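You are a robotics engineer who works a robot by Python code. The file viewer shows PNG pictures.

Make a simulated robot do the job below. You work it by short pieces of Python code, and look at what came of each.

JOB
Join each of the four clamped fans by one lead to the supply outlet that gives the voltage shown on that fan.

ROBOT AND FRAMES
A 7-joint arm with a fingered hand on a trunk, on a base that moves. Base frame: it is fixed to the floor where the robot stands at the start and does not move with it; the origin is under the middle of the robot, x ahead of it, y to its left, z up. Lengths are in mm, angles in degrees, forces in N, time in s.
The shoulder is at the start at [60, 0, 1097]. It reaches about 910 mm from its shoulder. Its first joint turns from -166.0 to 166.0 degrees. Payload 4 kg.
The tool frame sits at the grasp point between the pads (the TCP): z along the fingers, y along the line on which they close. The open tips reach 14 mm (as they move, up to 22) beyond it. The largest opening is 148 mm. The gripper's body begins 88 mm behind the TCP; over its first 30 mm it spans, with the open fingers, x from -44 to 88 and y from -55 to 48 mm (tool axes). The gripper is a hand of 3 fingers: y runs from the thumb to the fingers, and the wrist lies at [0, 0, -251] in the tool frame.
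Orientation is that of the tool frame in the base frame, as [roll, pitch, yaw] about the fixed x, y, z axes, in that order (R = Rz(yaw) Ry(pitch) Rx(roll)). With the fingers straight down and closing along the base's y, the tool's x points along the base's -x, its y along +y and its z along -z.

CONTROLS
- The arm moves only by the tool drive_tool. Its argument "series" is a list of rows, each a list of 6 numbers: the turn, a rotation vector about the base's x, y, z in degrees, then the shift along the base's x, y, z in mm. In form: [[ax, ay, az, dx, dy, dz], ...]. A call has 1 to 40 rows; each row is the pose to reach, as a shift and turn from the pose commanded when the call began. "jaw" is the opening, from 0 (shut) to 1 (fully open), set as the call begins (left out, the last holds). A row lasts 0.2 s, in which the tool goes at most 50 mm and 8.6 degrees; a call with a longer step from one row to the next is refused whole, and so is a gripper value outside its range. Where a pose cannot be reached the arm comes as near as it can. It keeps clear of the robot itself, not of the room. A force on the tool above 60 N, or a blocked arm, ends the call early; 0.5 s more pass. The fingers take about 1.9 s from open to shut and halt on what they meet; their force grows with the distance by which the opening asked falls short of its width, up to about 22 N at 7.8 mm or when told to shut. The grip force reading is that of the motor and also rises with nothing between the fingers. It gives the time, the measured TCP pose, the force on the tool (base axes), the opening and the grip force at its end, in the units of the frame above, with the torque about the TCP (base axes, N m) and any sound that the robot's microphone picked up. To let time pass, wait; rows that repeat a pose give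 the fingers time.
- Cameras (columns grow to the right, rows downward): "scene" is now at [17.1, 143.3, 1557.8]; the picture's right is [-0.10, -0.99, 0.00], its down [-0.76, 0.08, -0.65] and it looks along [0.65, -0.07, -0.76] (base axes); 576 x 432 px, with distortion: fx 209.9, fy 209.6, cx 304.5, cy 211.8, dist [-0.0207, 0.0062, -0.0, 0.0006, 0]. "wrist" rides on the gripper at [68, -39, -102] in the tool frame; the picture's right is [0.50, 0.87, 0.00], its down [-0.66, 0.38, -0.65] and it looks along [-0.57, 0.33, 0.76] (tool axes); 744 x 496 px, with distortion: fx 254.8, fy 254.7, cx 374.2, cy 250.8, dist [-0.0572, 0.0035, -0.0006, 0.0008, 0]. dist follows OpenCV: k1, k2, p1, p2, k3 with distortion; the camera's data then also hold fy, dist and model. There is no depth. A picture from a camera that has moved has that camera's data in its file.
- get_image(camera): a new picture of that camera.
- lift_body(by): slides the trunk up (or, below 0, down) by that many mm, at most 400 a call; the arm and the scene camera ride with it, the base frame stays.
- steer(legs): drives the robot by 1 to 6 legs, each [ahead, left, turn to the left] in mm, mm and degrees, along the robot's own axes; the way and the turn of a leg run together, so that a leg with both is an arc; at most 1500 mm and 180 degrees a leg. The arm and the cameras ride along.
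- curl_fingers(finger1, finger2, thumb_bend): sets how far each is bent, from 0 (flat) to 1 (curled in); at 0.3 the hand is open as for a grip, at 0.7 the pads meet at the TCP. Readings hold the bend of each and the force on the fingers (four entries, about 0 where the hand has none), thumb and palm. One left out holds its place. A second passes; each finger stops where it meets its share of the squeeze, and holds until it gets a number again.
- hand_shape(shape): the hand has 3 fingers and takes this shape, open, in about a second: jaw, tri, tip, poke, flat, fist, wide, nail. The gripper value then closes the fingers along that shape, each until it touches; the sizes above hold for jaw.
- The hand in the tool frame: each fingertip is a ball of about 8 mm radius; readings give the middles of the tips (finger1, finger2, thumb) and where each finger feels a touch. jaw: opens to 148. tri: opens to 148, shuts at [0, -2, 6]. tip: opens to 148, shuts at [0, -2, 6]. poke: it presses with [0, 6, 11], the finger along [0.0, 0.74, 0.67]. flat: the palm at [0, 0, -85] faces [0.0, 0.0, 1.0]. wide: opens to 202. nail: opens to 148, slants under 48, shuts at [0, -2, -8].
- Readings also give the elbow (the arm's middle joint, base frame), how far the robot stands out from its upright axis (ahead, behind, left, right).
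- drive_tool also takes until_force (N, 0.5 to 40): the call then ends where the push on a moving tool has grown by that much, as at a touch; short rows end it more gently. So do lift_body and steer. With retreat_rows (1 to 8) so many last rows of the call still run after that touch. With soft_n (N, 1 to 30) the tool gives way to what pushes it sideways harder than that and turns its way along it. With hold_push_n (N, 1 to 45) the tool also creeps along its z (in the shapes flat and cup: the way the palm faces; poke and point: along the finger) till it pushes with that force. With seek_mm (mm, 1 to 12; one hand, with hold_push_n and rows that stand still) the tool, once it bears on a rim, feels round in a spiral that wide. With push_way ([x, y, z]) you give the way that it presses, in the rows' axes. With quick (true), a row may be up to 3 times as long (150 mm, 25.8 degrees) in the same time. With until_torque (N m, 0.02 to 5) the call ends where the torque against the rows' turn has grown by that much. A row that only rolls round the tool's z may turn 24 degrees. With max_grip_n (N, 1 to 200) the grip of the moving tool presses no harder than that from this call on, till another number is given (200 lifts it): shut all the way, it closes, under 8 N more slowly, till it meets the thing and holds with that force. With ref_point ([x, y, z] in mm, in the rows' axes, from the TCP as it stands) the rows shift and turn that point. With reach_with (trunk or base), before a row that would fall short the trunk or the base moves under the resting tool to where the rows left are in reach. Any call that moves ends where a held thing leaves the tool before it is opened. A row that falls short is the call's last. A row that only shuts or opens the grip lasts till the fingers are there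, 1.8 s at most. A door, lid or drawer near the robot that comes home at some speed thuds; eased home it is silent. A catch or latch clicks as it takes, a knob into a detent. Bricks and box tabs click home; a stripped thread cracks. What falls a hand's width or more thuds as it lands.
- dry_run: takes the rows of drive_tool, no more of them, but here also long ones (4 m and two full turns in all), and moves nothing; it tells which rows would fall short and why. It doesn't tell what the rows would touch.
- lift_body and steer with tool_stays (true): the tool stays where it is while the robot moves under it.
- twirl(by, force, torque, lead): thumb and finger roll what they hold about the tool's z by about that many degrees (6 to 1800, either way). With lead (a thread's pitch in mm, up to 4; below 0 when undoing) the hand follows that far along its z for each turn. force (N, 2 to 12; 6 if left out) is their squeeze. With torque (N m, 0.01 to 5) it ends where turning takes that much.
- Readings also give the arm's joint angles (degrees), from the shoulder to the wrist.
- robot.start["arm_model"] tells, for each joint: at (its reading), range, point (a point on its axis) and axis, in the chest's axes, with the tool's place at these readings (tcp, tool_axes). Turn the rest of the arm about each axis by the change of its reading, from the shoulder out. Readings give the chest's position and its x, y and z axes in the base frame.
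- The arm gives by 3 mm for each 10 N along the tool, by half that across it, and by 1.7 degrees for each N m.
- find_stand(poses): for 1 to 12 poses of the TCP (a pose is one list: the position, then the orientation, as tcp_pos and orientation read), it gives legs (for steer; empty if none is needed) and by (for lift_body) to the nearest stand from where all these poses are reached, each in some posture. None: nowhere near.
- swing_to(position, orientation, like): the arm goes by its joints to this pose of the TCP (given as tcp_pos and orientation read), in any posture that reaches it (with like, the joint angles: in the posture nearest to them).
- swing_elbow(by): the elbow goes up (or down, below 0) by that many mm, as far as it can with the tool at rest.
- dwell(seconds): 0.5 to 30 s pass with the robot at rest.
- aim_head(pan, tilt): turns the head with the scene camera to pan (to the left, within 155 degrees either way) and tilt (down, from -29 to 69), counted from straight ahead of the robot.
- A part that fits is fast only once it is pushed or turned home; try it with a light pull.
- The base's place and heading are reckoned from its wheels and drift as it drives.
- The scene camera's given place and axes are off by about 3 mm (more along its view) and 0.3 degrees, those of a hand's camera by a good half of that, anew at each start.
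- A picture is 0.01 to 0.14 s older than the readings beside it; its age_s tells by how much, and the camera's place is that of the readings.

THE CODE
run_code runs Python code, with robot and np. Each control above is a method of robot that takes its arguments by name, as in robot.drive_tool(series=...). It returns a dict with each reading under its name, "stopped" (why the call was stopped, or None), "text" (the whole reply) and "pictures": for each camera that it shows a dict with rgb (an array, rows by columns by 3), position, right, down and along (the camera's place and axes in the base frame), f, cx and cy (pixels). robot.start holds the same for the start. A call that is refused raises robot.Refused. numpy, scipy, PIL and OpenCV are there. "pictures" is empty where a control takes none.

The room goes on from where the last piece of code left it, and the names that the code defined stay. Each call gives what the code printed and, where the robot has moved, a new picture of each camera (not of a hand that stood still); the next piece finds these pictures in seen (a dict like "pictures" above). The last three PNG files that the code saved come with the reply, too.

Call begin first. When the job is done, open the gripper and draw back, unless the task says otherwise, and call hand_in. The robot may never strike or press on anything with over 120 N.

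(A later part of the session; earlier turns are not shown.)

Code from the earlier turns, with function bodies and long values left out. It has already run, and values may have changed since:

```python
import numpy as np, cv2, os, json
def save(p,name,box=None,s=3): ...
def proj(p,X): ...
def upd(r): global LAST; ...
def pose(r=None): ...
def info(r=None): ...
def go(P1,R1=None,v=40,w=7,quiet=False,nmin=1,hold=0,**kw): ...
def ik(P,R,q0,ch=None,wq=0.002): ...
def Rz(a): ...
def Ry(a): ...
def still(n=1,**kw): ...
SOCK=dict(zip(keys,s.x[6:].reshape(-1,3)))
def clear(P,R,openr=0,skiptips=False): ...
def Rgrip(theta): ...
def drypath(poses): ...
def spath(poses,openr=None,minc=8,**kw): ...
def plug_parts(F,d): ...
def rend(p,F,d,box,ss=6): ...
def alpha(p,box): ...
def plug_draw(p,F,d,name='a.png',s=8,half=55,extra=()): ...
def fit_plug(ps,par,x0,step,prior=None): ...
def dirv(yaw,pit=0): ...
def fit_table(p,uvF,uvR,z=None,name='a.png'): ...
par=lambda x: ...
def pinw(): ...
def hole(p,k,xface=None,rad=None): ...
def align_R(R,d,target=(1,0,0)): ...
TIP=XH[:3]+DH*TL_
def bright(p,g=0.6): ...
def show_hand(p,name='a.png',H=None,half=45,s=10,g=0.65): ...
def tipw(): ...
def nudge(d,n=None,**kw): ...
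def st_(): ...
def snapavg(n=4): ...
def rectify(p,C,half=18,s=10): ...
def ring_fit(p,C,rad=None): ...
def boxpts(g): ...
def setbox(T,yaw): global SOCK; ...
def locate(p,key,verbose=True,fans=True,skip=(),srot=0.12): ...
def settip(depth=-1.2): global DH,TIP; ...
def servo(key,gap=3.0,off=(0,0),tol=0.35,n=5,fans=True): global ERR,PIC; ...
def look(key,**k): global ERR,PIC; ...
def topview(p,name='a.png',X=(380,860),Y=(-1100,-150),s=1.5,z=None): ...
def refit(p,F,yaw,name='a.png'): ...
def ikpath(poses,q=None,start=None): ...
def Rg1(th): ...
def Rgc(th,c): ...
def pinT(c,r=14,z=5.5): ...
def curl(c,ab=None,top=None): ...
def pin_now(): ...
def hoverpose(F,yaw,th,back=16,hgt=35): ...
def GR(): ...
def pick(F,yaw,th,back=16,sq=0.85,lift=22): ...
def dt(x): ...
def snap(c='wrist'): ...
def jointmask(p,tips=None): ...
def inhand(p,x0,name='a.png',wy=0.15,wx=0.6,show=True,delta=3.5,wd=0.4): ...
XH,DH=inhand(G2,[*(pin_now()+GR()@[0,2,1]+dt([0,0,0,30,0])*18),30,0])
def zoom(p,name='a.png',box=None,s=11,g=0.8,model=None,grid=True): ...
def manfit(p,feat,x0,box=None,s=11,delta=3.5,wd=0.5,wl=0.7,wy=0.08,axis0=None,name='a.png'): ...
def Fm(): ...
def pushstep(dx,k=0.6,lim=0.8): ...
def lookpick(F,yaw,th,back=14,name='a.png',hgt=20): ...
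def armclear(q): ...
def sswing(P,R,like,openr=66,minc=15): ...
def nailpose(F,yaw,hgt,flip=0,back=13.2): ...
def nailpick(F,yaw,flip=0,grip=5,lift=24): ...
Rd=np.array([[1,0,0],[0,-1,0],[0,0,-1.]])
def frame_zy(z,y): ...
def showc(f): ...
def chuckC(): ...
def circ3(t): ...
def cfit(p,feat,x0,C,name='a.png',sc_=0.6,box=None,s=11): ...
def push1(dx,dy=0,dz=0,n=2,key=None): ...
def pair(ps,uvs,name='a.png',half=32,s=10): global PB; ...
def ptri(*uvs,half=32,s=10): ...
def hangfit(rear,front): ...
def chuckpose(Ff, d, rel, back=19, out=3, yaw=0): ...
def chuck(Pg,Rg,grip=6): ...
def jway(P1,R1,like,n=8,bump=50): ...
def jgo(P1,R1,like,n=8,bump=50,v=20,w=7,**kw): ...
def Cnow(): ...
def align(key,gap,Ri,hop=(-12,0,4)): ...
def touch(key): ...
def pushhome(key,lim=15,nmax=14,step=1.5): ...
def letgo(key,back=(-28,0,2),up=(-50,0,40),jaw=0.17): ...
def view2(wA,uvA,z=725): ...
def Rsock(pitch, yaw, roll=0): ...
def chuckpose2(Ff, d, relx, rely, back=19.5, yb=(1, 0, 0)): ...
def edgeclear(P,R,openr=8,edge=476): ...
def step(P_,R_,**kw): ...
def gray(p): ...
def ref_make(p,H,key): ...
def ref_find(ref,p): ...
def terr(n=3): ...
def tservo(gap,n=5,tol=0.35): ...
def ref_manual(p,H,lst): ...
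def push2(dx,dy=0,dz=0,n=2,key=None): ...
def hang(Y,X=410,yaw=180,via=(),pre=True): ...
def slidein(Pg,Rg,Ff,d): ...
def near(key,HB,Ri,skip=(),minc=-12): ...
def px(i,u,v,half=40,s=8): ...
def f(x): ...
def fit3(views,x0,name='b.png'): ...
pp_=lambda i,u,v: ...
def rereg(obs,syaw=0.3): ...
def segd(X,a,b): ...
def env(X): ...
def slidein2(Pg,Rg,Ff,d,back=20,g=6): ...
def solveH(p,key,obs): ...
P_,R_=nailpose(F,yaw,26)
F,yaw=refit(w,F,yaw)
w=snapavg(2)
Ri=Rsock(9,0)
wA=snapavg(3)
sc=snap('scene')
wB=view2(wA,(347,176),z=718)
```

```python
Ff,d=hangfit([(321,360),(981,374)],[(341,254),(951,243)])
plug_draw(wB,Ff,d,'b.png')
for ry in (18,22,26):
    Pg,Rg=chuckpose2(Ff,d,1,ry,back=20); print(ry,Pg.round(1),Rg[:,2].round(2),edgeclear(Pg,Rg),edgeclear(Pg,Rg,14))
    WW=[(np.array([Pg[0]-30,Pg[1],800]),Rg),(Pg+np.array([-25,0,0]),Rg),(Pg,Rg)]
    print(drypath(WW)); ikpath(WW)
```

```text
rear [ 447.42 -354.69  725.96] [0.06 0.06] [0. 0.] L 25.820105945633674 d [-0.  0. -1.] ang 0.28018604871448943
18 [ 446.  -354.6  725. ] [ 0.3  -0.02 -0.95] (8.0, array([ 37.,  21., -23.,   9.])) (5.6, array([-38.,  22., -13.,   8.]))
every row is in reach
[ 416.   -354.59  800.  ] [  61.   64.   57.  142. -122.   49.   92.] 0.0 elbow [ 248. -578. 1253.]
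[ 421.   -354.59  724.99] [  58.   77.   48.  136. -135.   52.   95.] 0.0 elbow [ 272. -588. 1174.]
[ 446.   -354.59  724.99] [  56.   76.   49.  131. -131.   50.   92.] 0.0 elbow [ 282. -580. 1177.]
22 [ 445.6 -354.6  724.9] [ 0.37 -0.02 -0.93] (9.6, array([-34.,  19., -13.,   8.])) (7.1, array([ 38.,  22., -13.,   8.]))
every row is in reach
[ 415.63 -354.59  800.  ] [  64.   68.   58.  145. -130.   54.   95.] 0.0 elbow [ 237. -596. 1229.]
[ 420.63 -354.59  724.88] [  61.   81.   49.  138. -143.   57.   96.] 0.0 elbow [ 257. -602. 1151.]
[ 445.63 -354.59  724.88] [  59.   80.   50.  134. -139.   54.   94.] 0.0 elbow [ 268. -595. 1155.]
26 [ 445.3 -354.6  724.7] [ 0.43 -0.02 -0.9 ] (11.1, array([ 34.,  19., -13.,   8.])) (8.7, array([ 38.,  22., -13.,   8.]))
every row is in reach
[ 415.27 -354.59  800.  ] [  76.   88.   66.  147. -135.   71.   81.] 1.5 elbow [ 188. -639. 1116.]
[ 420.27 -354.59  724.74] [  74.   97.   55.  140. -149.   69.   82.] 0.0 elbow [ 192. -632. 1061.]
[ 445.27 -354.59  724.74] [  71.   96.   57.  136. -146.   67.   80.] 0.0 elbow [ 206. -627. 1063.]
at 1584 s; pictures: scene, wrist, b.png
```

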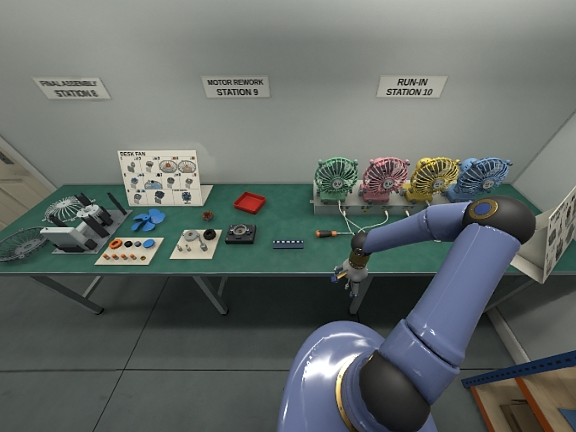

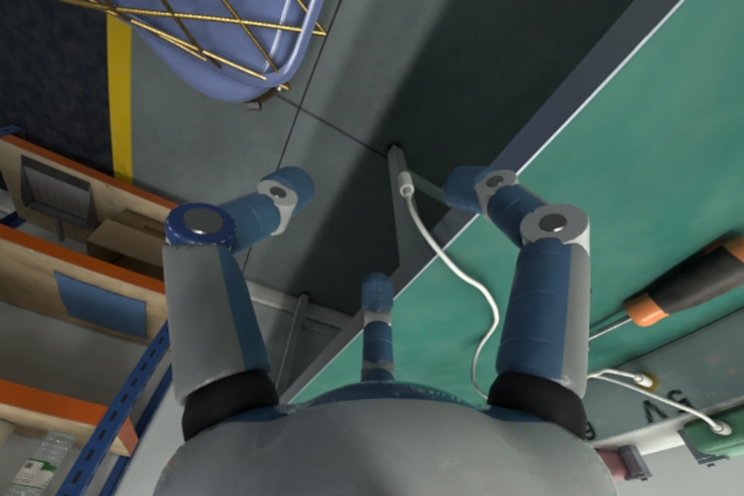

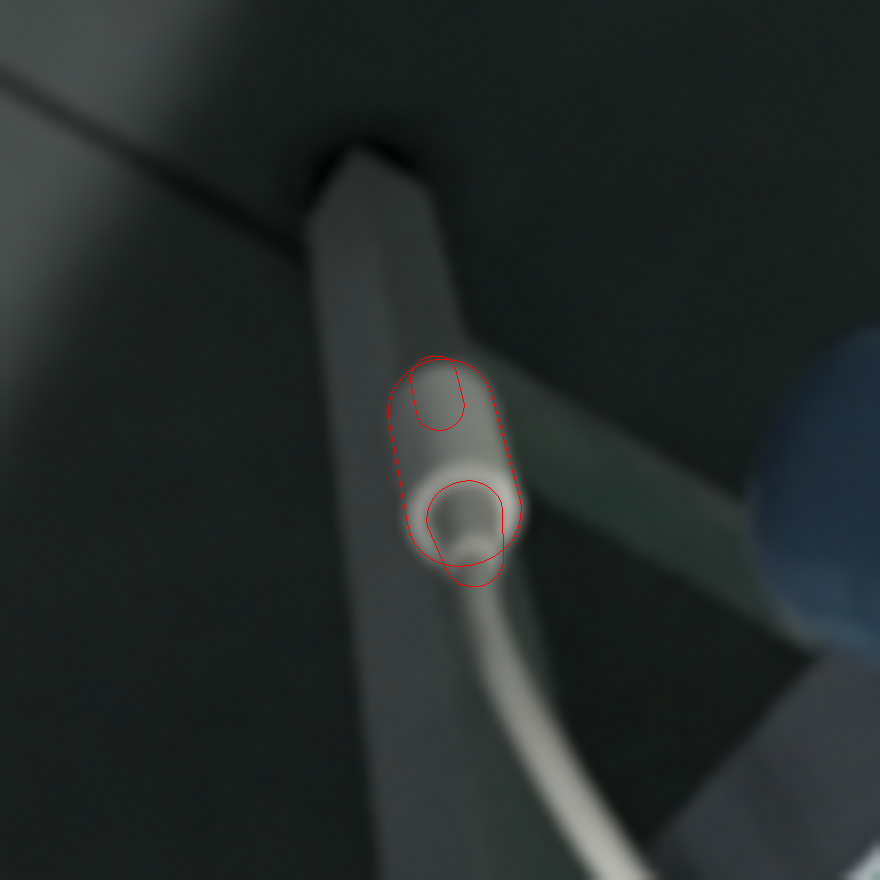

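```python
Pg,Rg=chuckpose2(Ff,d,1,19,back=20)
still(3,jaw=0.25)
step([Pg[0]-30,Pg[1],780],Rg,v=8,w=3)
step(Pg+np.array([-26,0,0]),Rg,v=6,w=3)
upd(robot.dwell(seconds=0.7)); wC=snapavg(3); plug_draw(wC,Ff,d,'b.png')
```

```text
[ 417.5 -356.7  779. ] [  52.   58.   45.  141. -132.   41.  106.] elbow [ 279. -542. 1273.] {} 
[ 419.  -354.8  724. ] [  50.   69.   40.  136. -140.   46.  108.] elbow [ 303. -553. 1215.] {}
at 1590 s; pictures: scene, wrist, b.png
```

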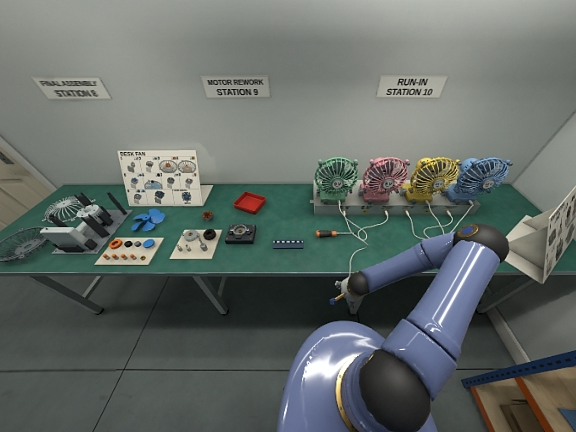

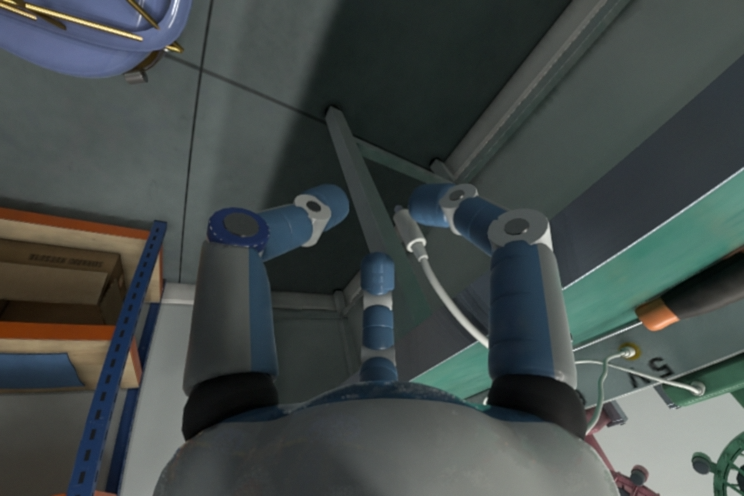

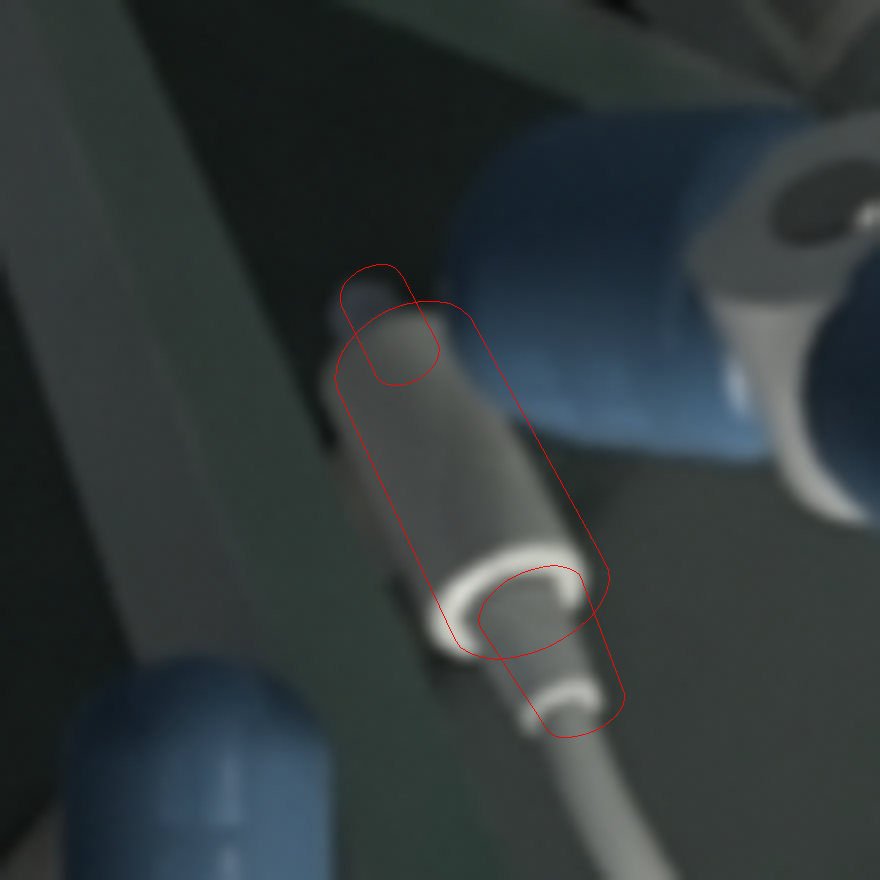

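```python
uR=np.ravel(proj(wC,Ff-26.3*d)); uFr=np.ravel(proj(wC,Ff)); print(uR,uFr)
pair([wB,wC],[proj(wB,Ff-13*d),proj(wC,Ff-13*d)])
```

```text
[418.79 244.77] [403.35 214.44]
at 1590 s; pictures: a.png
```

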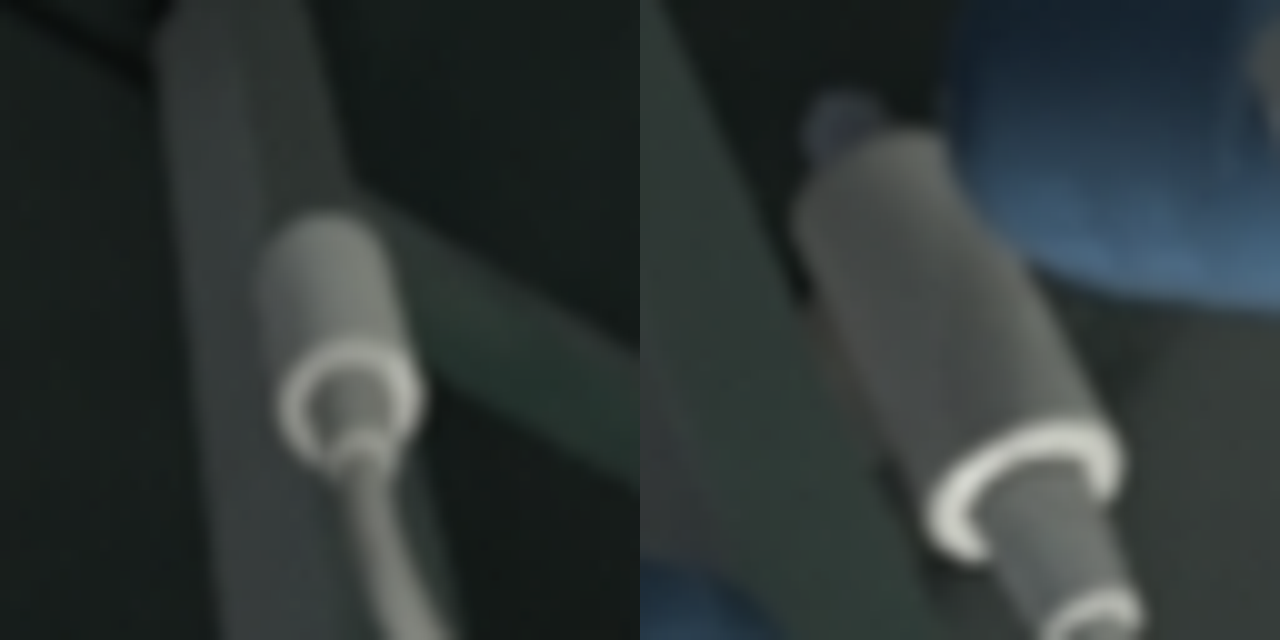

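```python
Ff2,d2=fit3([(wA,np.ravel(proj(wA,Ff-26.3*d)),np.ravel(proj(wA,Ff)),0.6),(wB,pp_(0,351,404),pp_(0,321,273),0.6),(wC,pp_(1,1027,490),pp_(1,880,197),1.5)],np.r_[Ff-26.3*d,0,0.0],name='c.png')
print(Ff2,d2); Ff,d=Ff2,d2
Pg,Rg=chuckpose2(Ff,d,1,19,back=20); print(edgeclear(Pg,Rg))
w1=slidein2(Pg,Rg,Ff,d)
```

```text
[ 446.8  -355.6   725.05    0.02   -0.01] [-0.29 -0.81 -0.38 -0.34 -0.82 -0.02 -0.35  0.19  0.44 -0.03  0.16 -0.17]
[ 447.28 -355.99  698.76] [ 0.02 -0.01 -1.  ]
(9.5, array([-34.,  19., -13.,   8.]))
[ 446.2 -353.2  725.8] [  48.   70.   41.  133. -140.   45.  107.] elbow [ 308. -548. 1211.] {} 
off [-2.3 -2.1  1.4]
off [ 1.5 -1.7 -0.6]
t 1597.9 stop None P [ 442.98 -355.39  723.9 ] x [ 0.    1.   -0.03] y [0.94 0.01 0.35] z [ 0.35 -0.03 -0.94]
  F [-0.35 -0.83 -0.2 ] T [-0.01 -0.01 -0.01] w 7.8 gf 5.9 ff [4.9, 4.4, 0.1, 0.0, 4.1, 0.0] tips [[11.7, 6.5, 5.3], [-11.9, 5.8, 4.9], [-0.6, -6.6, 4.3]]
  q [48.5, 70.1, 41.0, 133.5, -140.6, 45.5, 107.1] elbow [ 308.94 -550.12 1205.9 ] base [   9.69 -319.85] 0.3 chest z 1120.0 [('touch', [[5.8, 6.3, 4.8], [-6.0, 5.5, 4.5], [0.3, -1.3, 6.6]])]
[-0.07  5.23  4.83]
at 1598 s; pictures: scene, wrist, c.png, b.png, a.png
```

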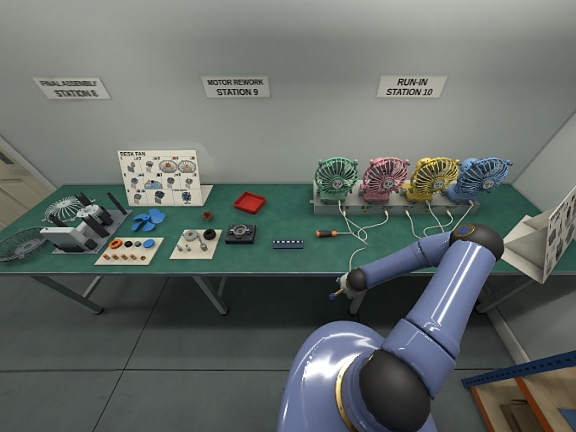

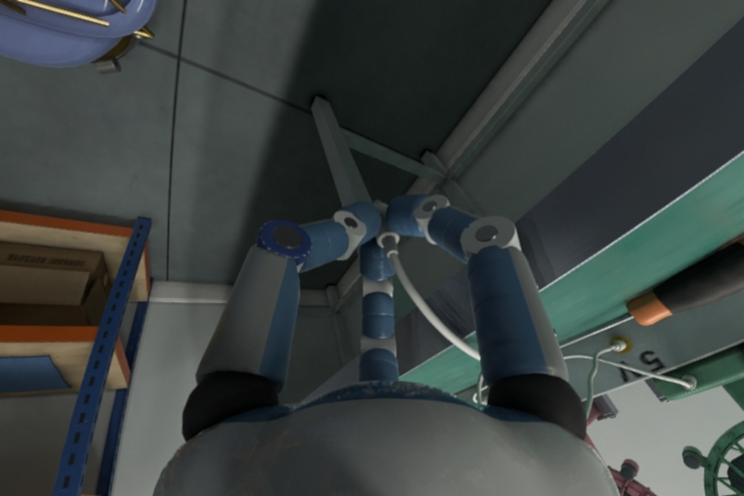

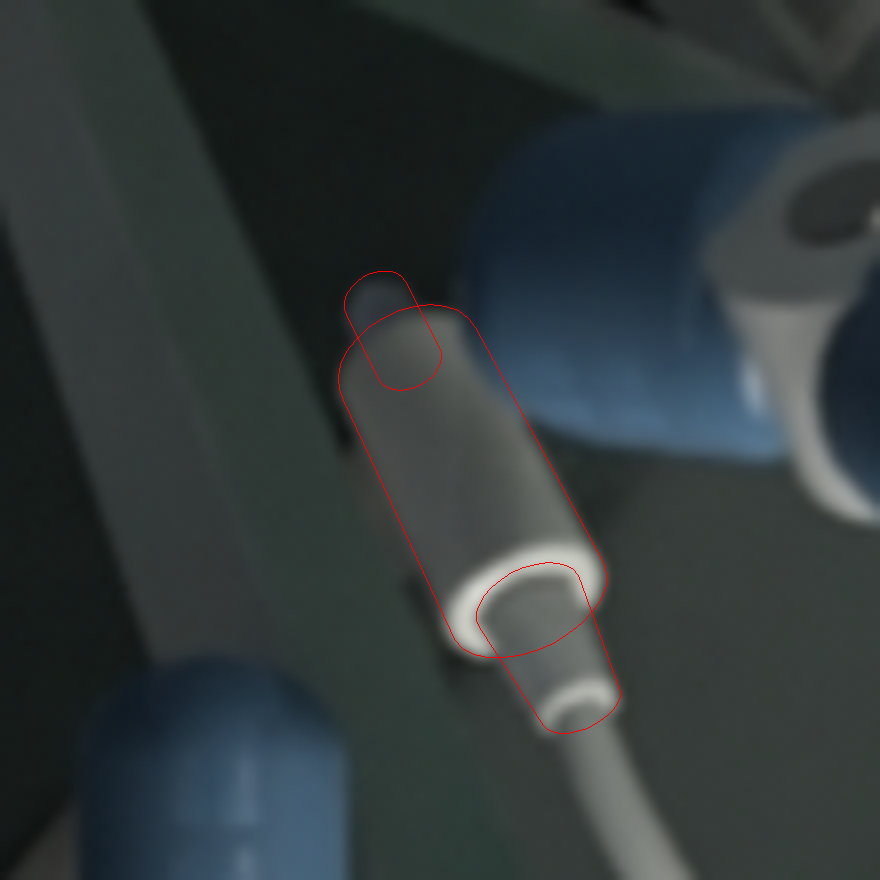

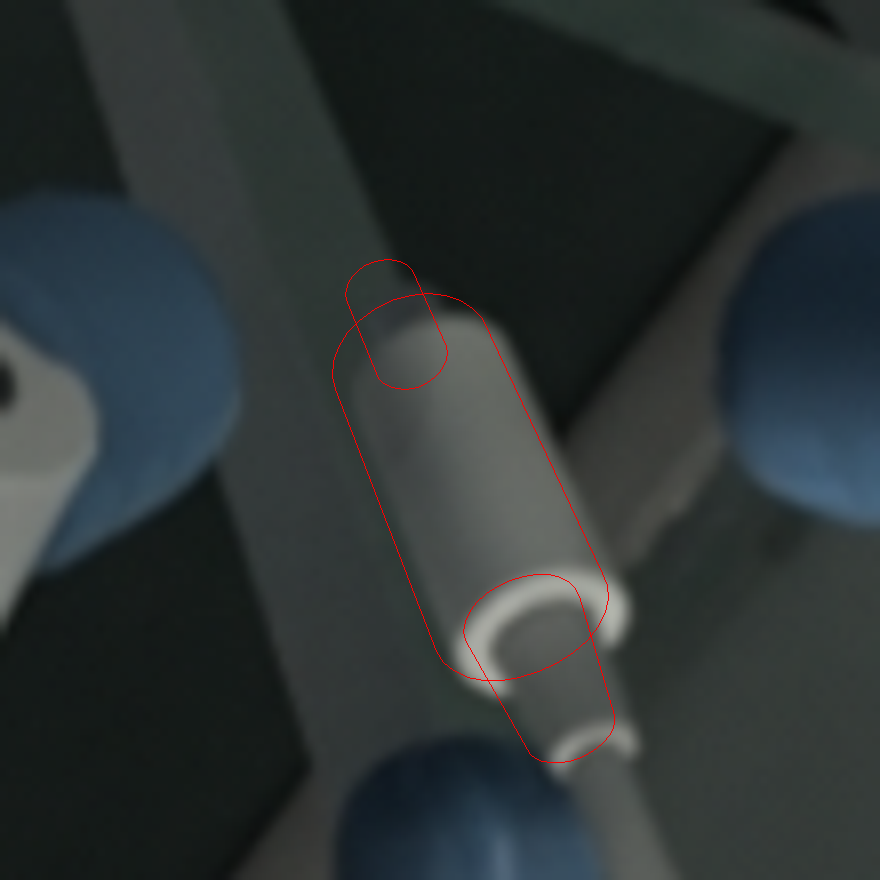

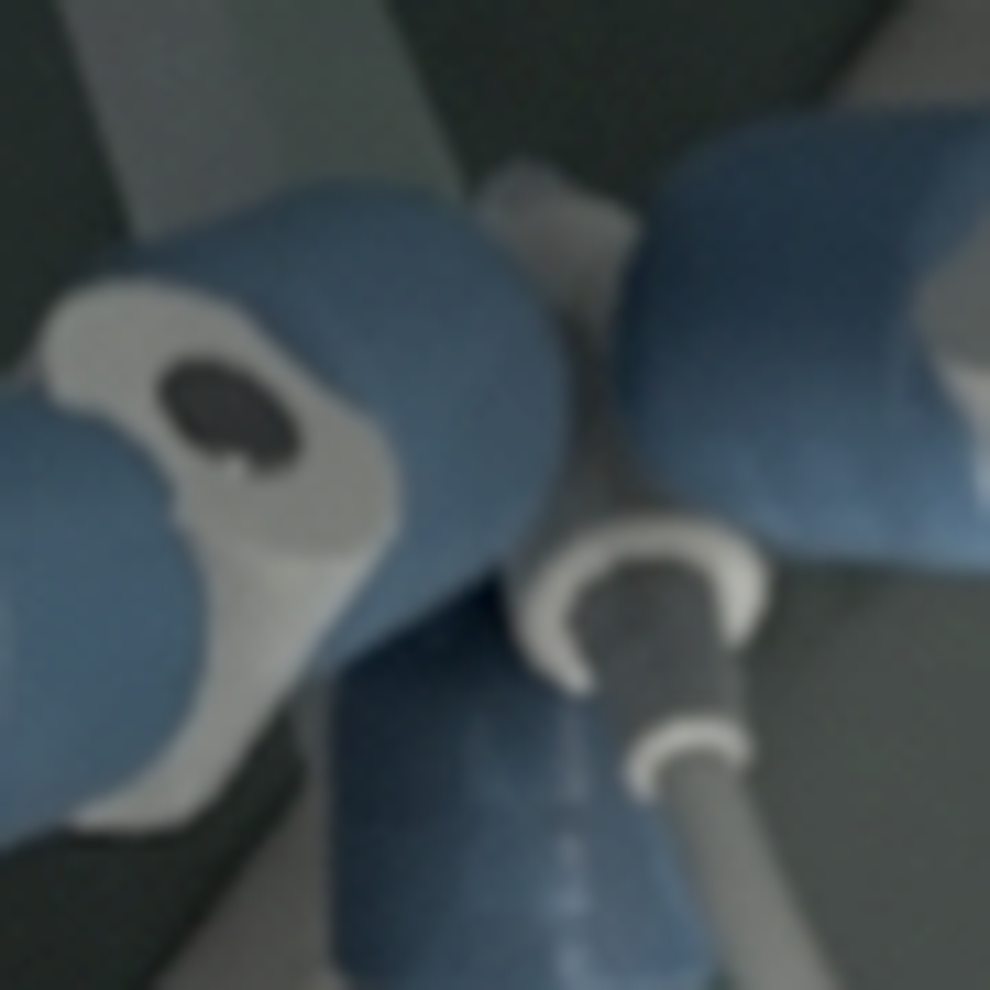

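```python
still(4,jaw=0.25)
P,R=pose(); nudge(R@np.array([0,3.2,-1.0]),n=3); upd(robot.dwell(seconds=1.0))
wD=snapavg(3); zoom(wD,'a.png'); info()
zoom(wD,'b.png',model=np.array([0.3,-6.3,24.5,19,1]))
```

```text
t 1601.9 stop None P [ 444.49 -355.93  724.7 ] x [ 0.    1.   -0.03] y [0.94 0.01 0.35] z [ 0.35 -0.03 -0.94]
  F [-0.84 -0.19 -0.3 ] T [ 0.06 -0.01 -0.01] w 36.3 gf 0.0 ff [0.1, 0.1, 0.0, 0.0, 0.0, 0.1] tips [[24.0, 12.4, 6.3], [-23.0, 12.7, 6.0], [0.3, -26.0, 5.7]]
  q [48.3, 69.7, 41.2, 133.2, -140.0, 45.0, 106.8] elbow [ 307.07 -548.12 1211.9 ] base [   9.69 -319.85] 0.3 chest z 1120.0 []
at 1602 s; pictures: scene, wrist, a.png, b.png
```

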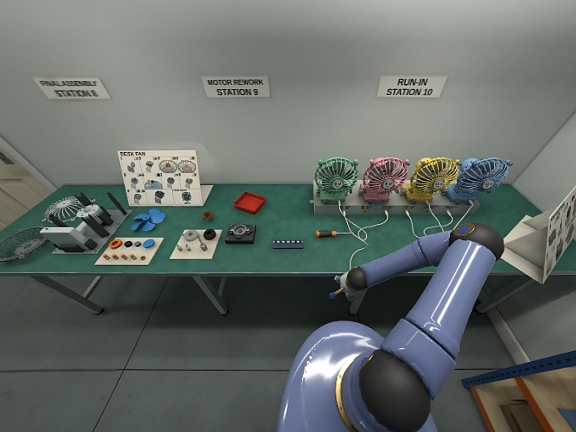

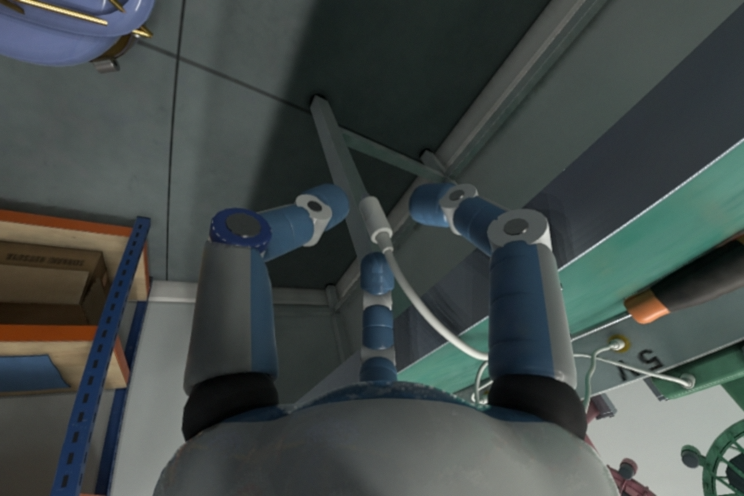

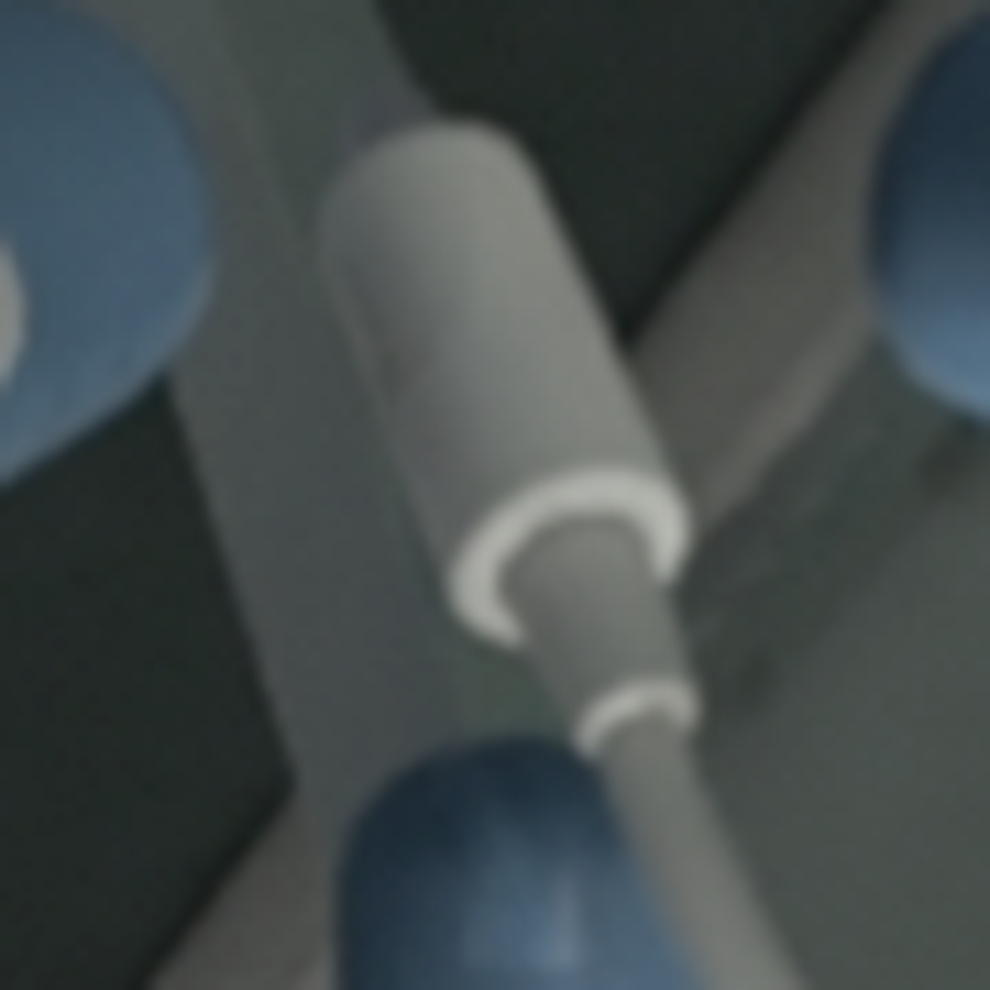

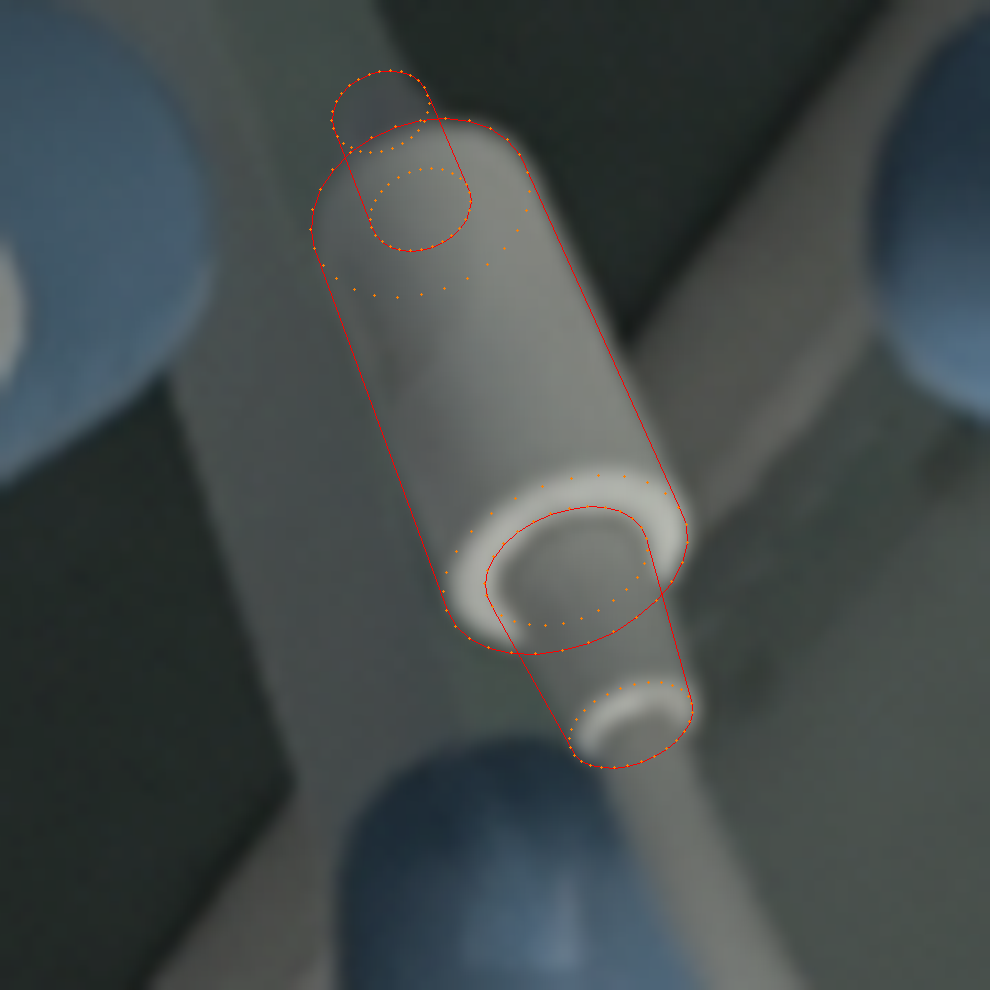

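```python
still(8,jaw=0,max_grip_n=6); info(); print(Cnow())
w1=snapavg(3); zoom(w1,'a.png')
```

```text
t 1604.8 stop None P [ 444.49 -355.93  724.7 ] x [ 0.    1.   -0.03] y [0.94 0.01 0.35] z [ 0.35 -0.03 -0.94]
  F [-1.31  0.23 -0.6 ] T [ 0.01  0.02 -0.02] w 9.5 gf 6.5 ff [5.6, 5.5, 0.0, 0.0, 4.2, 0.0] tips [[11.7, 6.7, 6.1], [-11.0, 6.0, 4.2], [-0.1, -10.1, 5.3]]
  q [48.3, 69.7, 41.2, 133.2, -140.0, 45.0, 106.8] elbow [ 307.07 -548.12 1211.9 ] base [   9.69 -319.85] 0.3 chest z 1120.0 [('touch', [[5.1, 4.0, 4.9], [-5.2, 5.2, 5.1], [-0.2, -5.2, 6.8]])]
[0.48 2.03 5.2 ]
at 1605 s; pictures: scene, wrist, a.png
```

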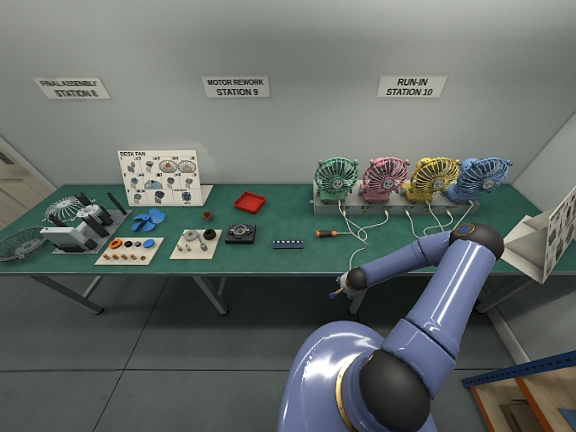

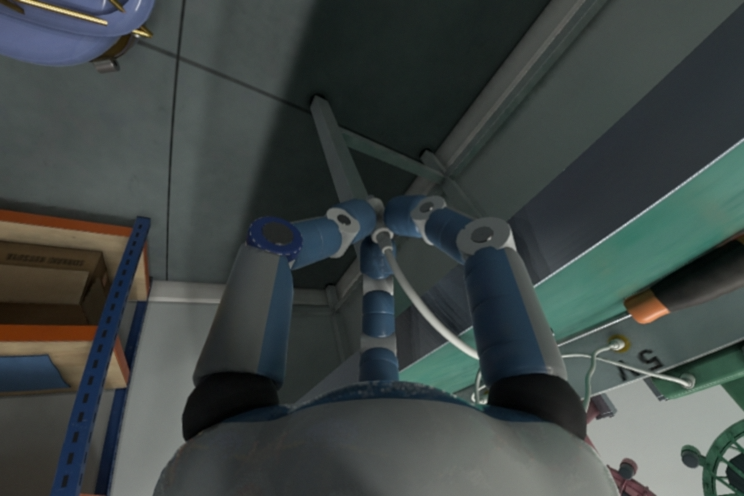

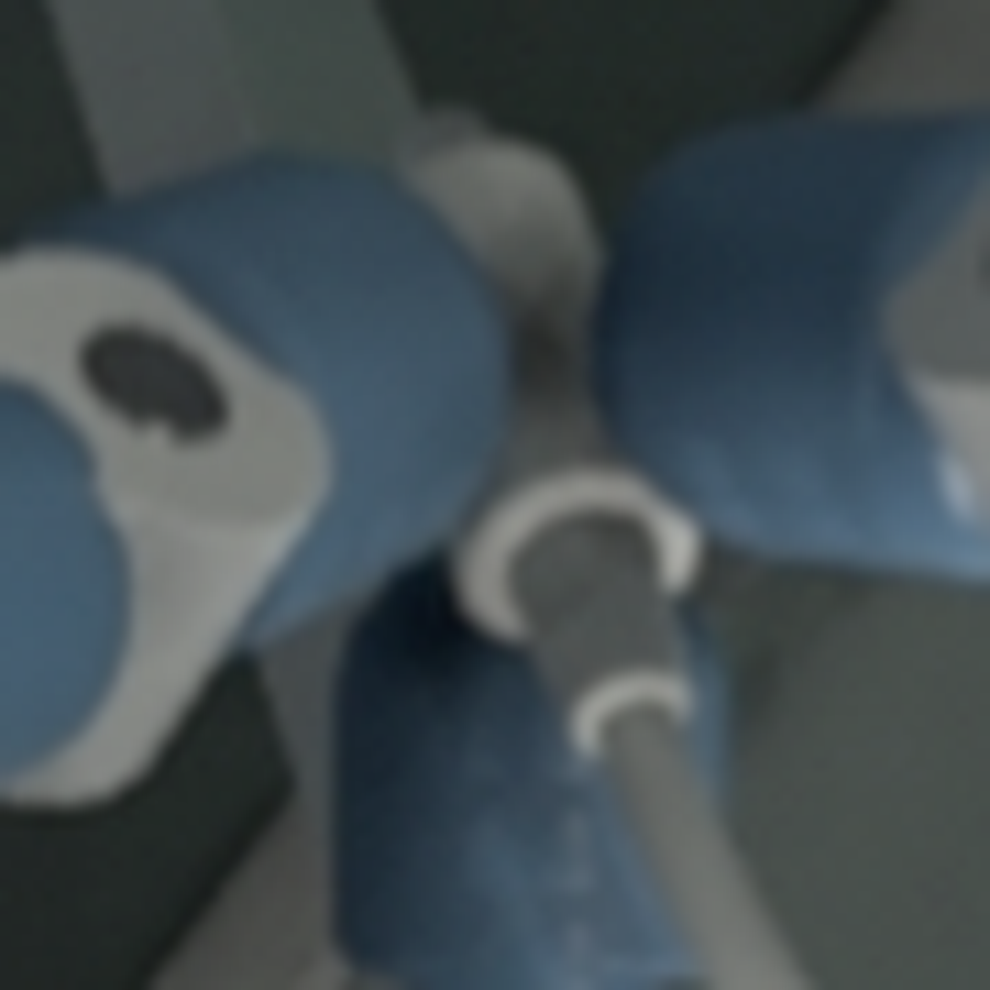

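```python
XH=cfit(w1,{'front':[(420,170),(455,146),(500,138),(545,148),(575,180)],'rear':[(455,580),(472,530),(525,485),(600,467),(702,545),(495,635)],'relc':[(630,718)],'nose':[(408,135),(425,112),(460,106),(487,120)]},[1,-2,25,12,1],Cnow()); settip(0); print(TIP,DH)
P,R=pose()
step(P+np.array([-14,0,15]),R,v=6)
step([436,-365,830],Ry(-10)@Rz(90)@Rd,v=10,w=3)
step([470,-400,890],Rz(90)@Rd,v=12,w=4)
info(); print(Cnow())
Ri=Rsock(7,0); P1=np.array([650,-545,930.])
for like in ([47,66,11,105,137,68,-1],[80,85,62,110,-40,-35,125]):
    W=jway(P1,Ri,like,8,20)
    for P_,R_ in W: print(P_.round(),'y',R_[:,1].round(2),'z',R_[:,2].round(2),clear(P_,R_))
    print(drypath(W)); print(ik(P1,Ri,np.array(like,float))[:2])
sc=snap('scene'); save(sc,'b.png',box=(290,160,450,300),s=6)
```

```text
fit [ 0.22 -2.87 25.72 12.8   0.44] sd [0.32 0.21 0.65 0.36 0.39] rms 0.83 axis res [-0.42 -0.24] world d [ 0.13 -0.02 -0.99]
[ 0.29 -4.75 34.01] [ 0.01 -0.22  0.98]
[ 432.3 -355.6  740.1] [  50.   67.   42.  137. -140.   46.  108.] elbow [ 298. -551. 1226.] {} 
[ 435.  -364.7  831. ] [ 45.  42.  42. 134. -86.  25.  70.] elbow [ 260. -478. 1353.] {} 
[ 469.5 -399.5  889.3] [ 56.  45.  56. 117. -53.  47.  33.] elbow [ 242. -514. 1342.] {} 
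t 1610.2 stop None P [ 469.49 -399.53  889.3 ] x [-0.  1.  0.] y [1. 0. 0.] z [ 0.  0. -1.]
  F [-0.32  0.03  0.9 ] T [ 0.02 -0.01  0.01] w 9.6 gf 6.4 ff [5.3, 5.4, 0.1, 0.1, 4.0, 0.1] tips [[11.7, 6.7, 6.1], [-11.0, 6.0, 4.2], [-0.1, -10.1, 5.3]]
  q [55.5, 45.0, 56.1, 117.4, -52.6, 47.4, 32.6] elbow [ 241.79 -514.08 1342.5 ] base [   9.69 -319.85] 0.3 chest z 1119.7 [('touch', [[4.8, 3.6, 4.8], [-4.6, 5.1, 4.9], [0.2, -3.6, 6.7]])]
[0.48 2.03 5.2 ]
[ 414. -353.  888.] y [ 0.93 -0.22 -0.27] z [-0.21  0.26 -0.94] {}
[ 393. -300.  908.] y [ 0.77 -0.36 -0.53] z [-0.29  0.55 -0.79] {}
[ 409. -258.  940.] y [ 0.54 -0.4  -0.74] z [-0.2   0.79 -0.58] {}
[ 460. -241.  971.] y [ 0.32 -0.36 -0.88] z [ 0.03  0.93 -0.37] {}
[ 530. -263.  987.] y [ 0.13 -0.26 -0.96] z [ 0.35  0.91 -0.2 ] {}
[ 598. -326.  984.] y [ 0.   -0.15 -0.99] z [ 0.67  0.73 -0.11] {}
[ 644. -425.  963.] y [-0.07 -0.06 -1.  ] z [ 0.91  0.41 -0.09] {}
[ 650. -545.  930.] y [-0.12  0.   -0.99] z [ 0.99  0.   -0.12] {}
every row is in reach
(array([ 45.94,  58.33,  13.31, 112.18, 140.9 ,  68.02,  -2.47]), np.float64(2.090129763815048e-05))
[ 496. -378.  881.] y [ 0.95 -0.3   0.06] z [ 0.12  0.19 -0.98] {}
[ 526. -365.  881.] y [ 0.81 -0.59  0.01] z [ 0.26  0.33 -0.91] {}
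[ 559. -362.  889.] y [ 0.59 -0.8  -0.12] z [ 0.41  0.43 -0.8 ] {}
[ 591. -372.  900.] y [ 0.34 -0.88 -0.32] z [ 0.58  0.47 -0.67] {}
[ 620. -397.  913.] y [ 0.1  -0.83 -0.56] z [ 0.73  0.44 -0.52] {}
[ 641. -435.  923.] y [-0.09 -0.63 -0.77] z [ 0.86  0.35 -0.38] {}
[ 652. -486.  929.] y [-0.16 -0.33 -0.93] z [ 0.95  0.19 -0.24] {}
[ 650. -545.  930.] y [-0.12  0.   -0.99] z [ 0.99  0.   -0.12] {}
every row is in reach
(array([ 84.83,  88.37,  61.56, 112.16, -39.89, -34.28, 128.89]), np.float64(1.2780463493450314e-05))
at 1610 s; pictures: scene, wrist, a.png, b.png
```

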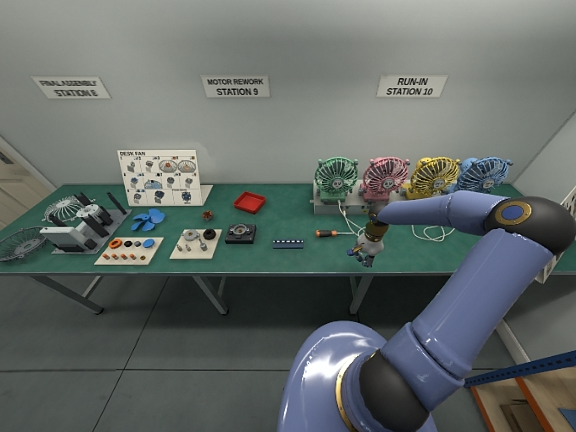

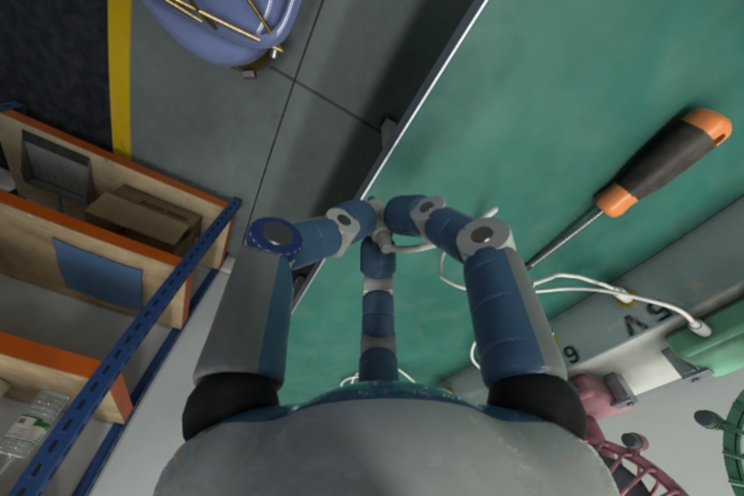

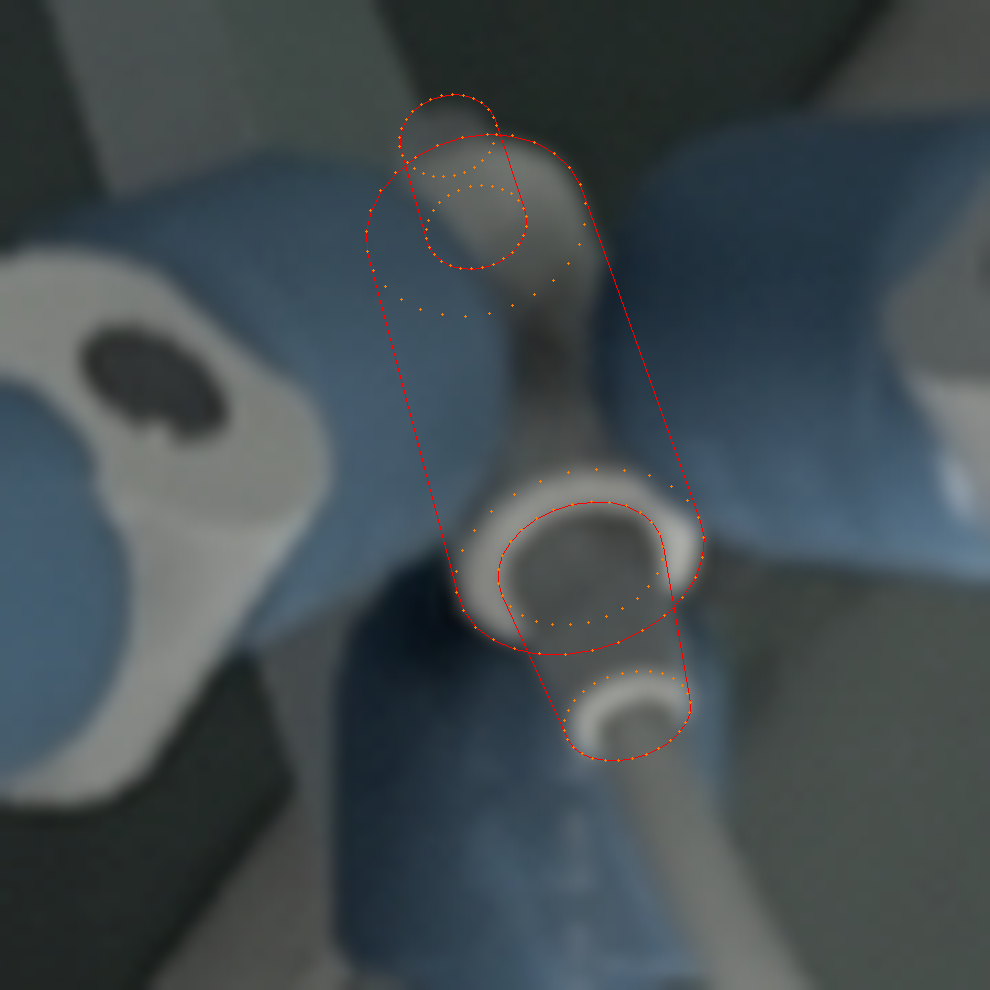

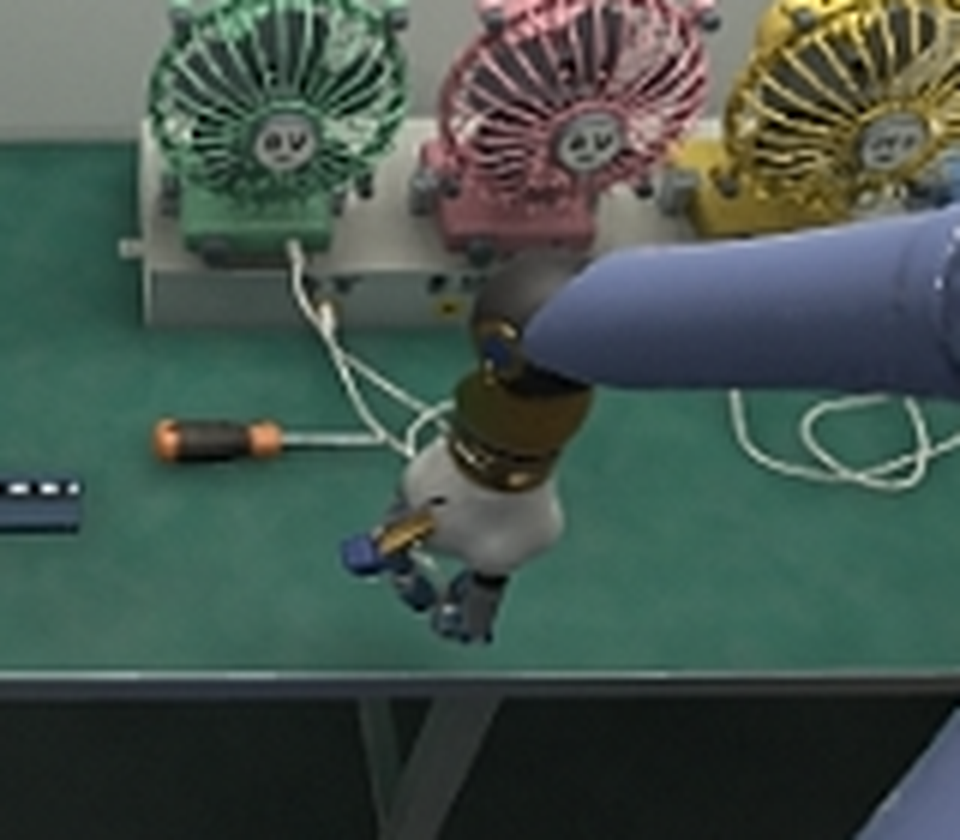

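```python
jgo(np.array([630,-400,935.]),Ri,[61,75,58,125,-8,-60,115],8,25,v=12,w=5)
r=upd(robot.steer(legs=[[10,-175,0]],until_force=10)); print(r['stopped']); upd(robot.dwell(seconds=0.7))
info(); print(Cnow())
w=snapavg(3); zoom(w,'c.png',model=XH); save(w,'a.png',s=2)
print({k:proj(w,SOCK[k]).round(1) for k in ('6','9','12','P','G')})
sc=snap('scene'); save(sc,'b.png',box=(250,160,420,300),s=6)
```

```text
clear {}
q [64.6, 62.3, 60.6, 123.5, -24.2, -4.4, 64.4] 
clear {}
q [79.2, 102.4, 67.6, 128.2, -21.8, -53.3, 96.5] 
None
t 1624.0 stop None P [ 641.3  -573.27  935.7 ] x [-0.   -1.   -0.01] y [-0.12  0.01 -0.99] z [ 0.99 -0.   -0.12]
  F [ 0.04  0.09 -0.4 ] T [ 0.01 -0.02 -0.02] w 9.6 gf 5.9 ff [5.6, 5.9, 0.0, 0.0, 3.4, 0.0] tips [[11.3, 6.0, 4.7], [-10.4, 6.9, 5.2], [-0.1, -10.1, 5.3]]
  q [79.2, 102.4, 67.6, 128.2, -21.8, -53.4, 96.5] elbow [ 179.56 -807.82 1034.5 ] base [  24.32 -496.34] 0.1 chest z 1117.8 [('touch', [[4.7, 3.8, 5.1], [-5.8, 5.5, 5.3], [0.3, -4.4, 5.0]])]
[0.25 1.74 5.07]
{'6': array([410.4, 224.1]), '9': array([464.3, 156.5]), '12': array([540.7,  60.4]), 'P': array([405.8, 147.7]), 'G': array([329.2, 267.9])}
at 1624 s; pictures: scene, wrist, c.png, a.png, b.png
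```

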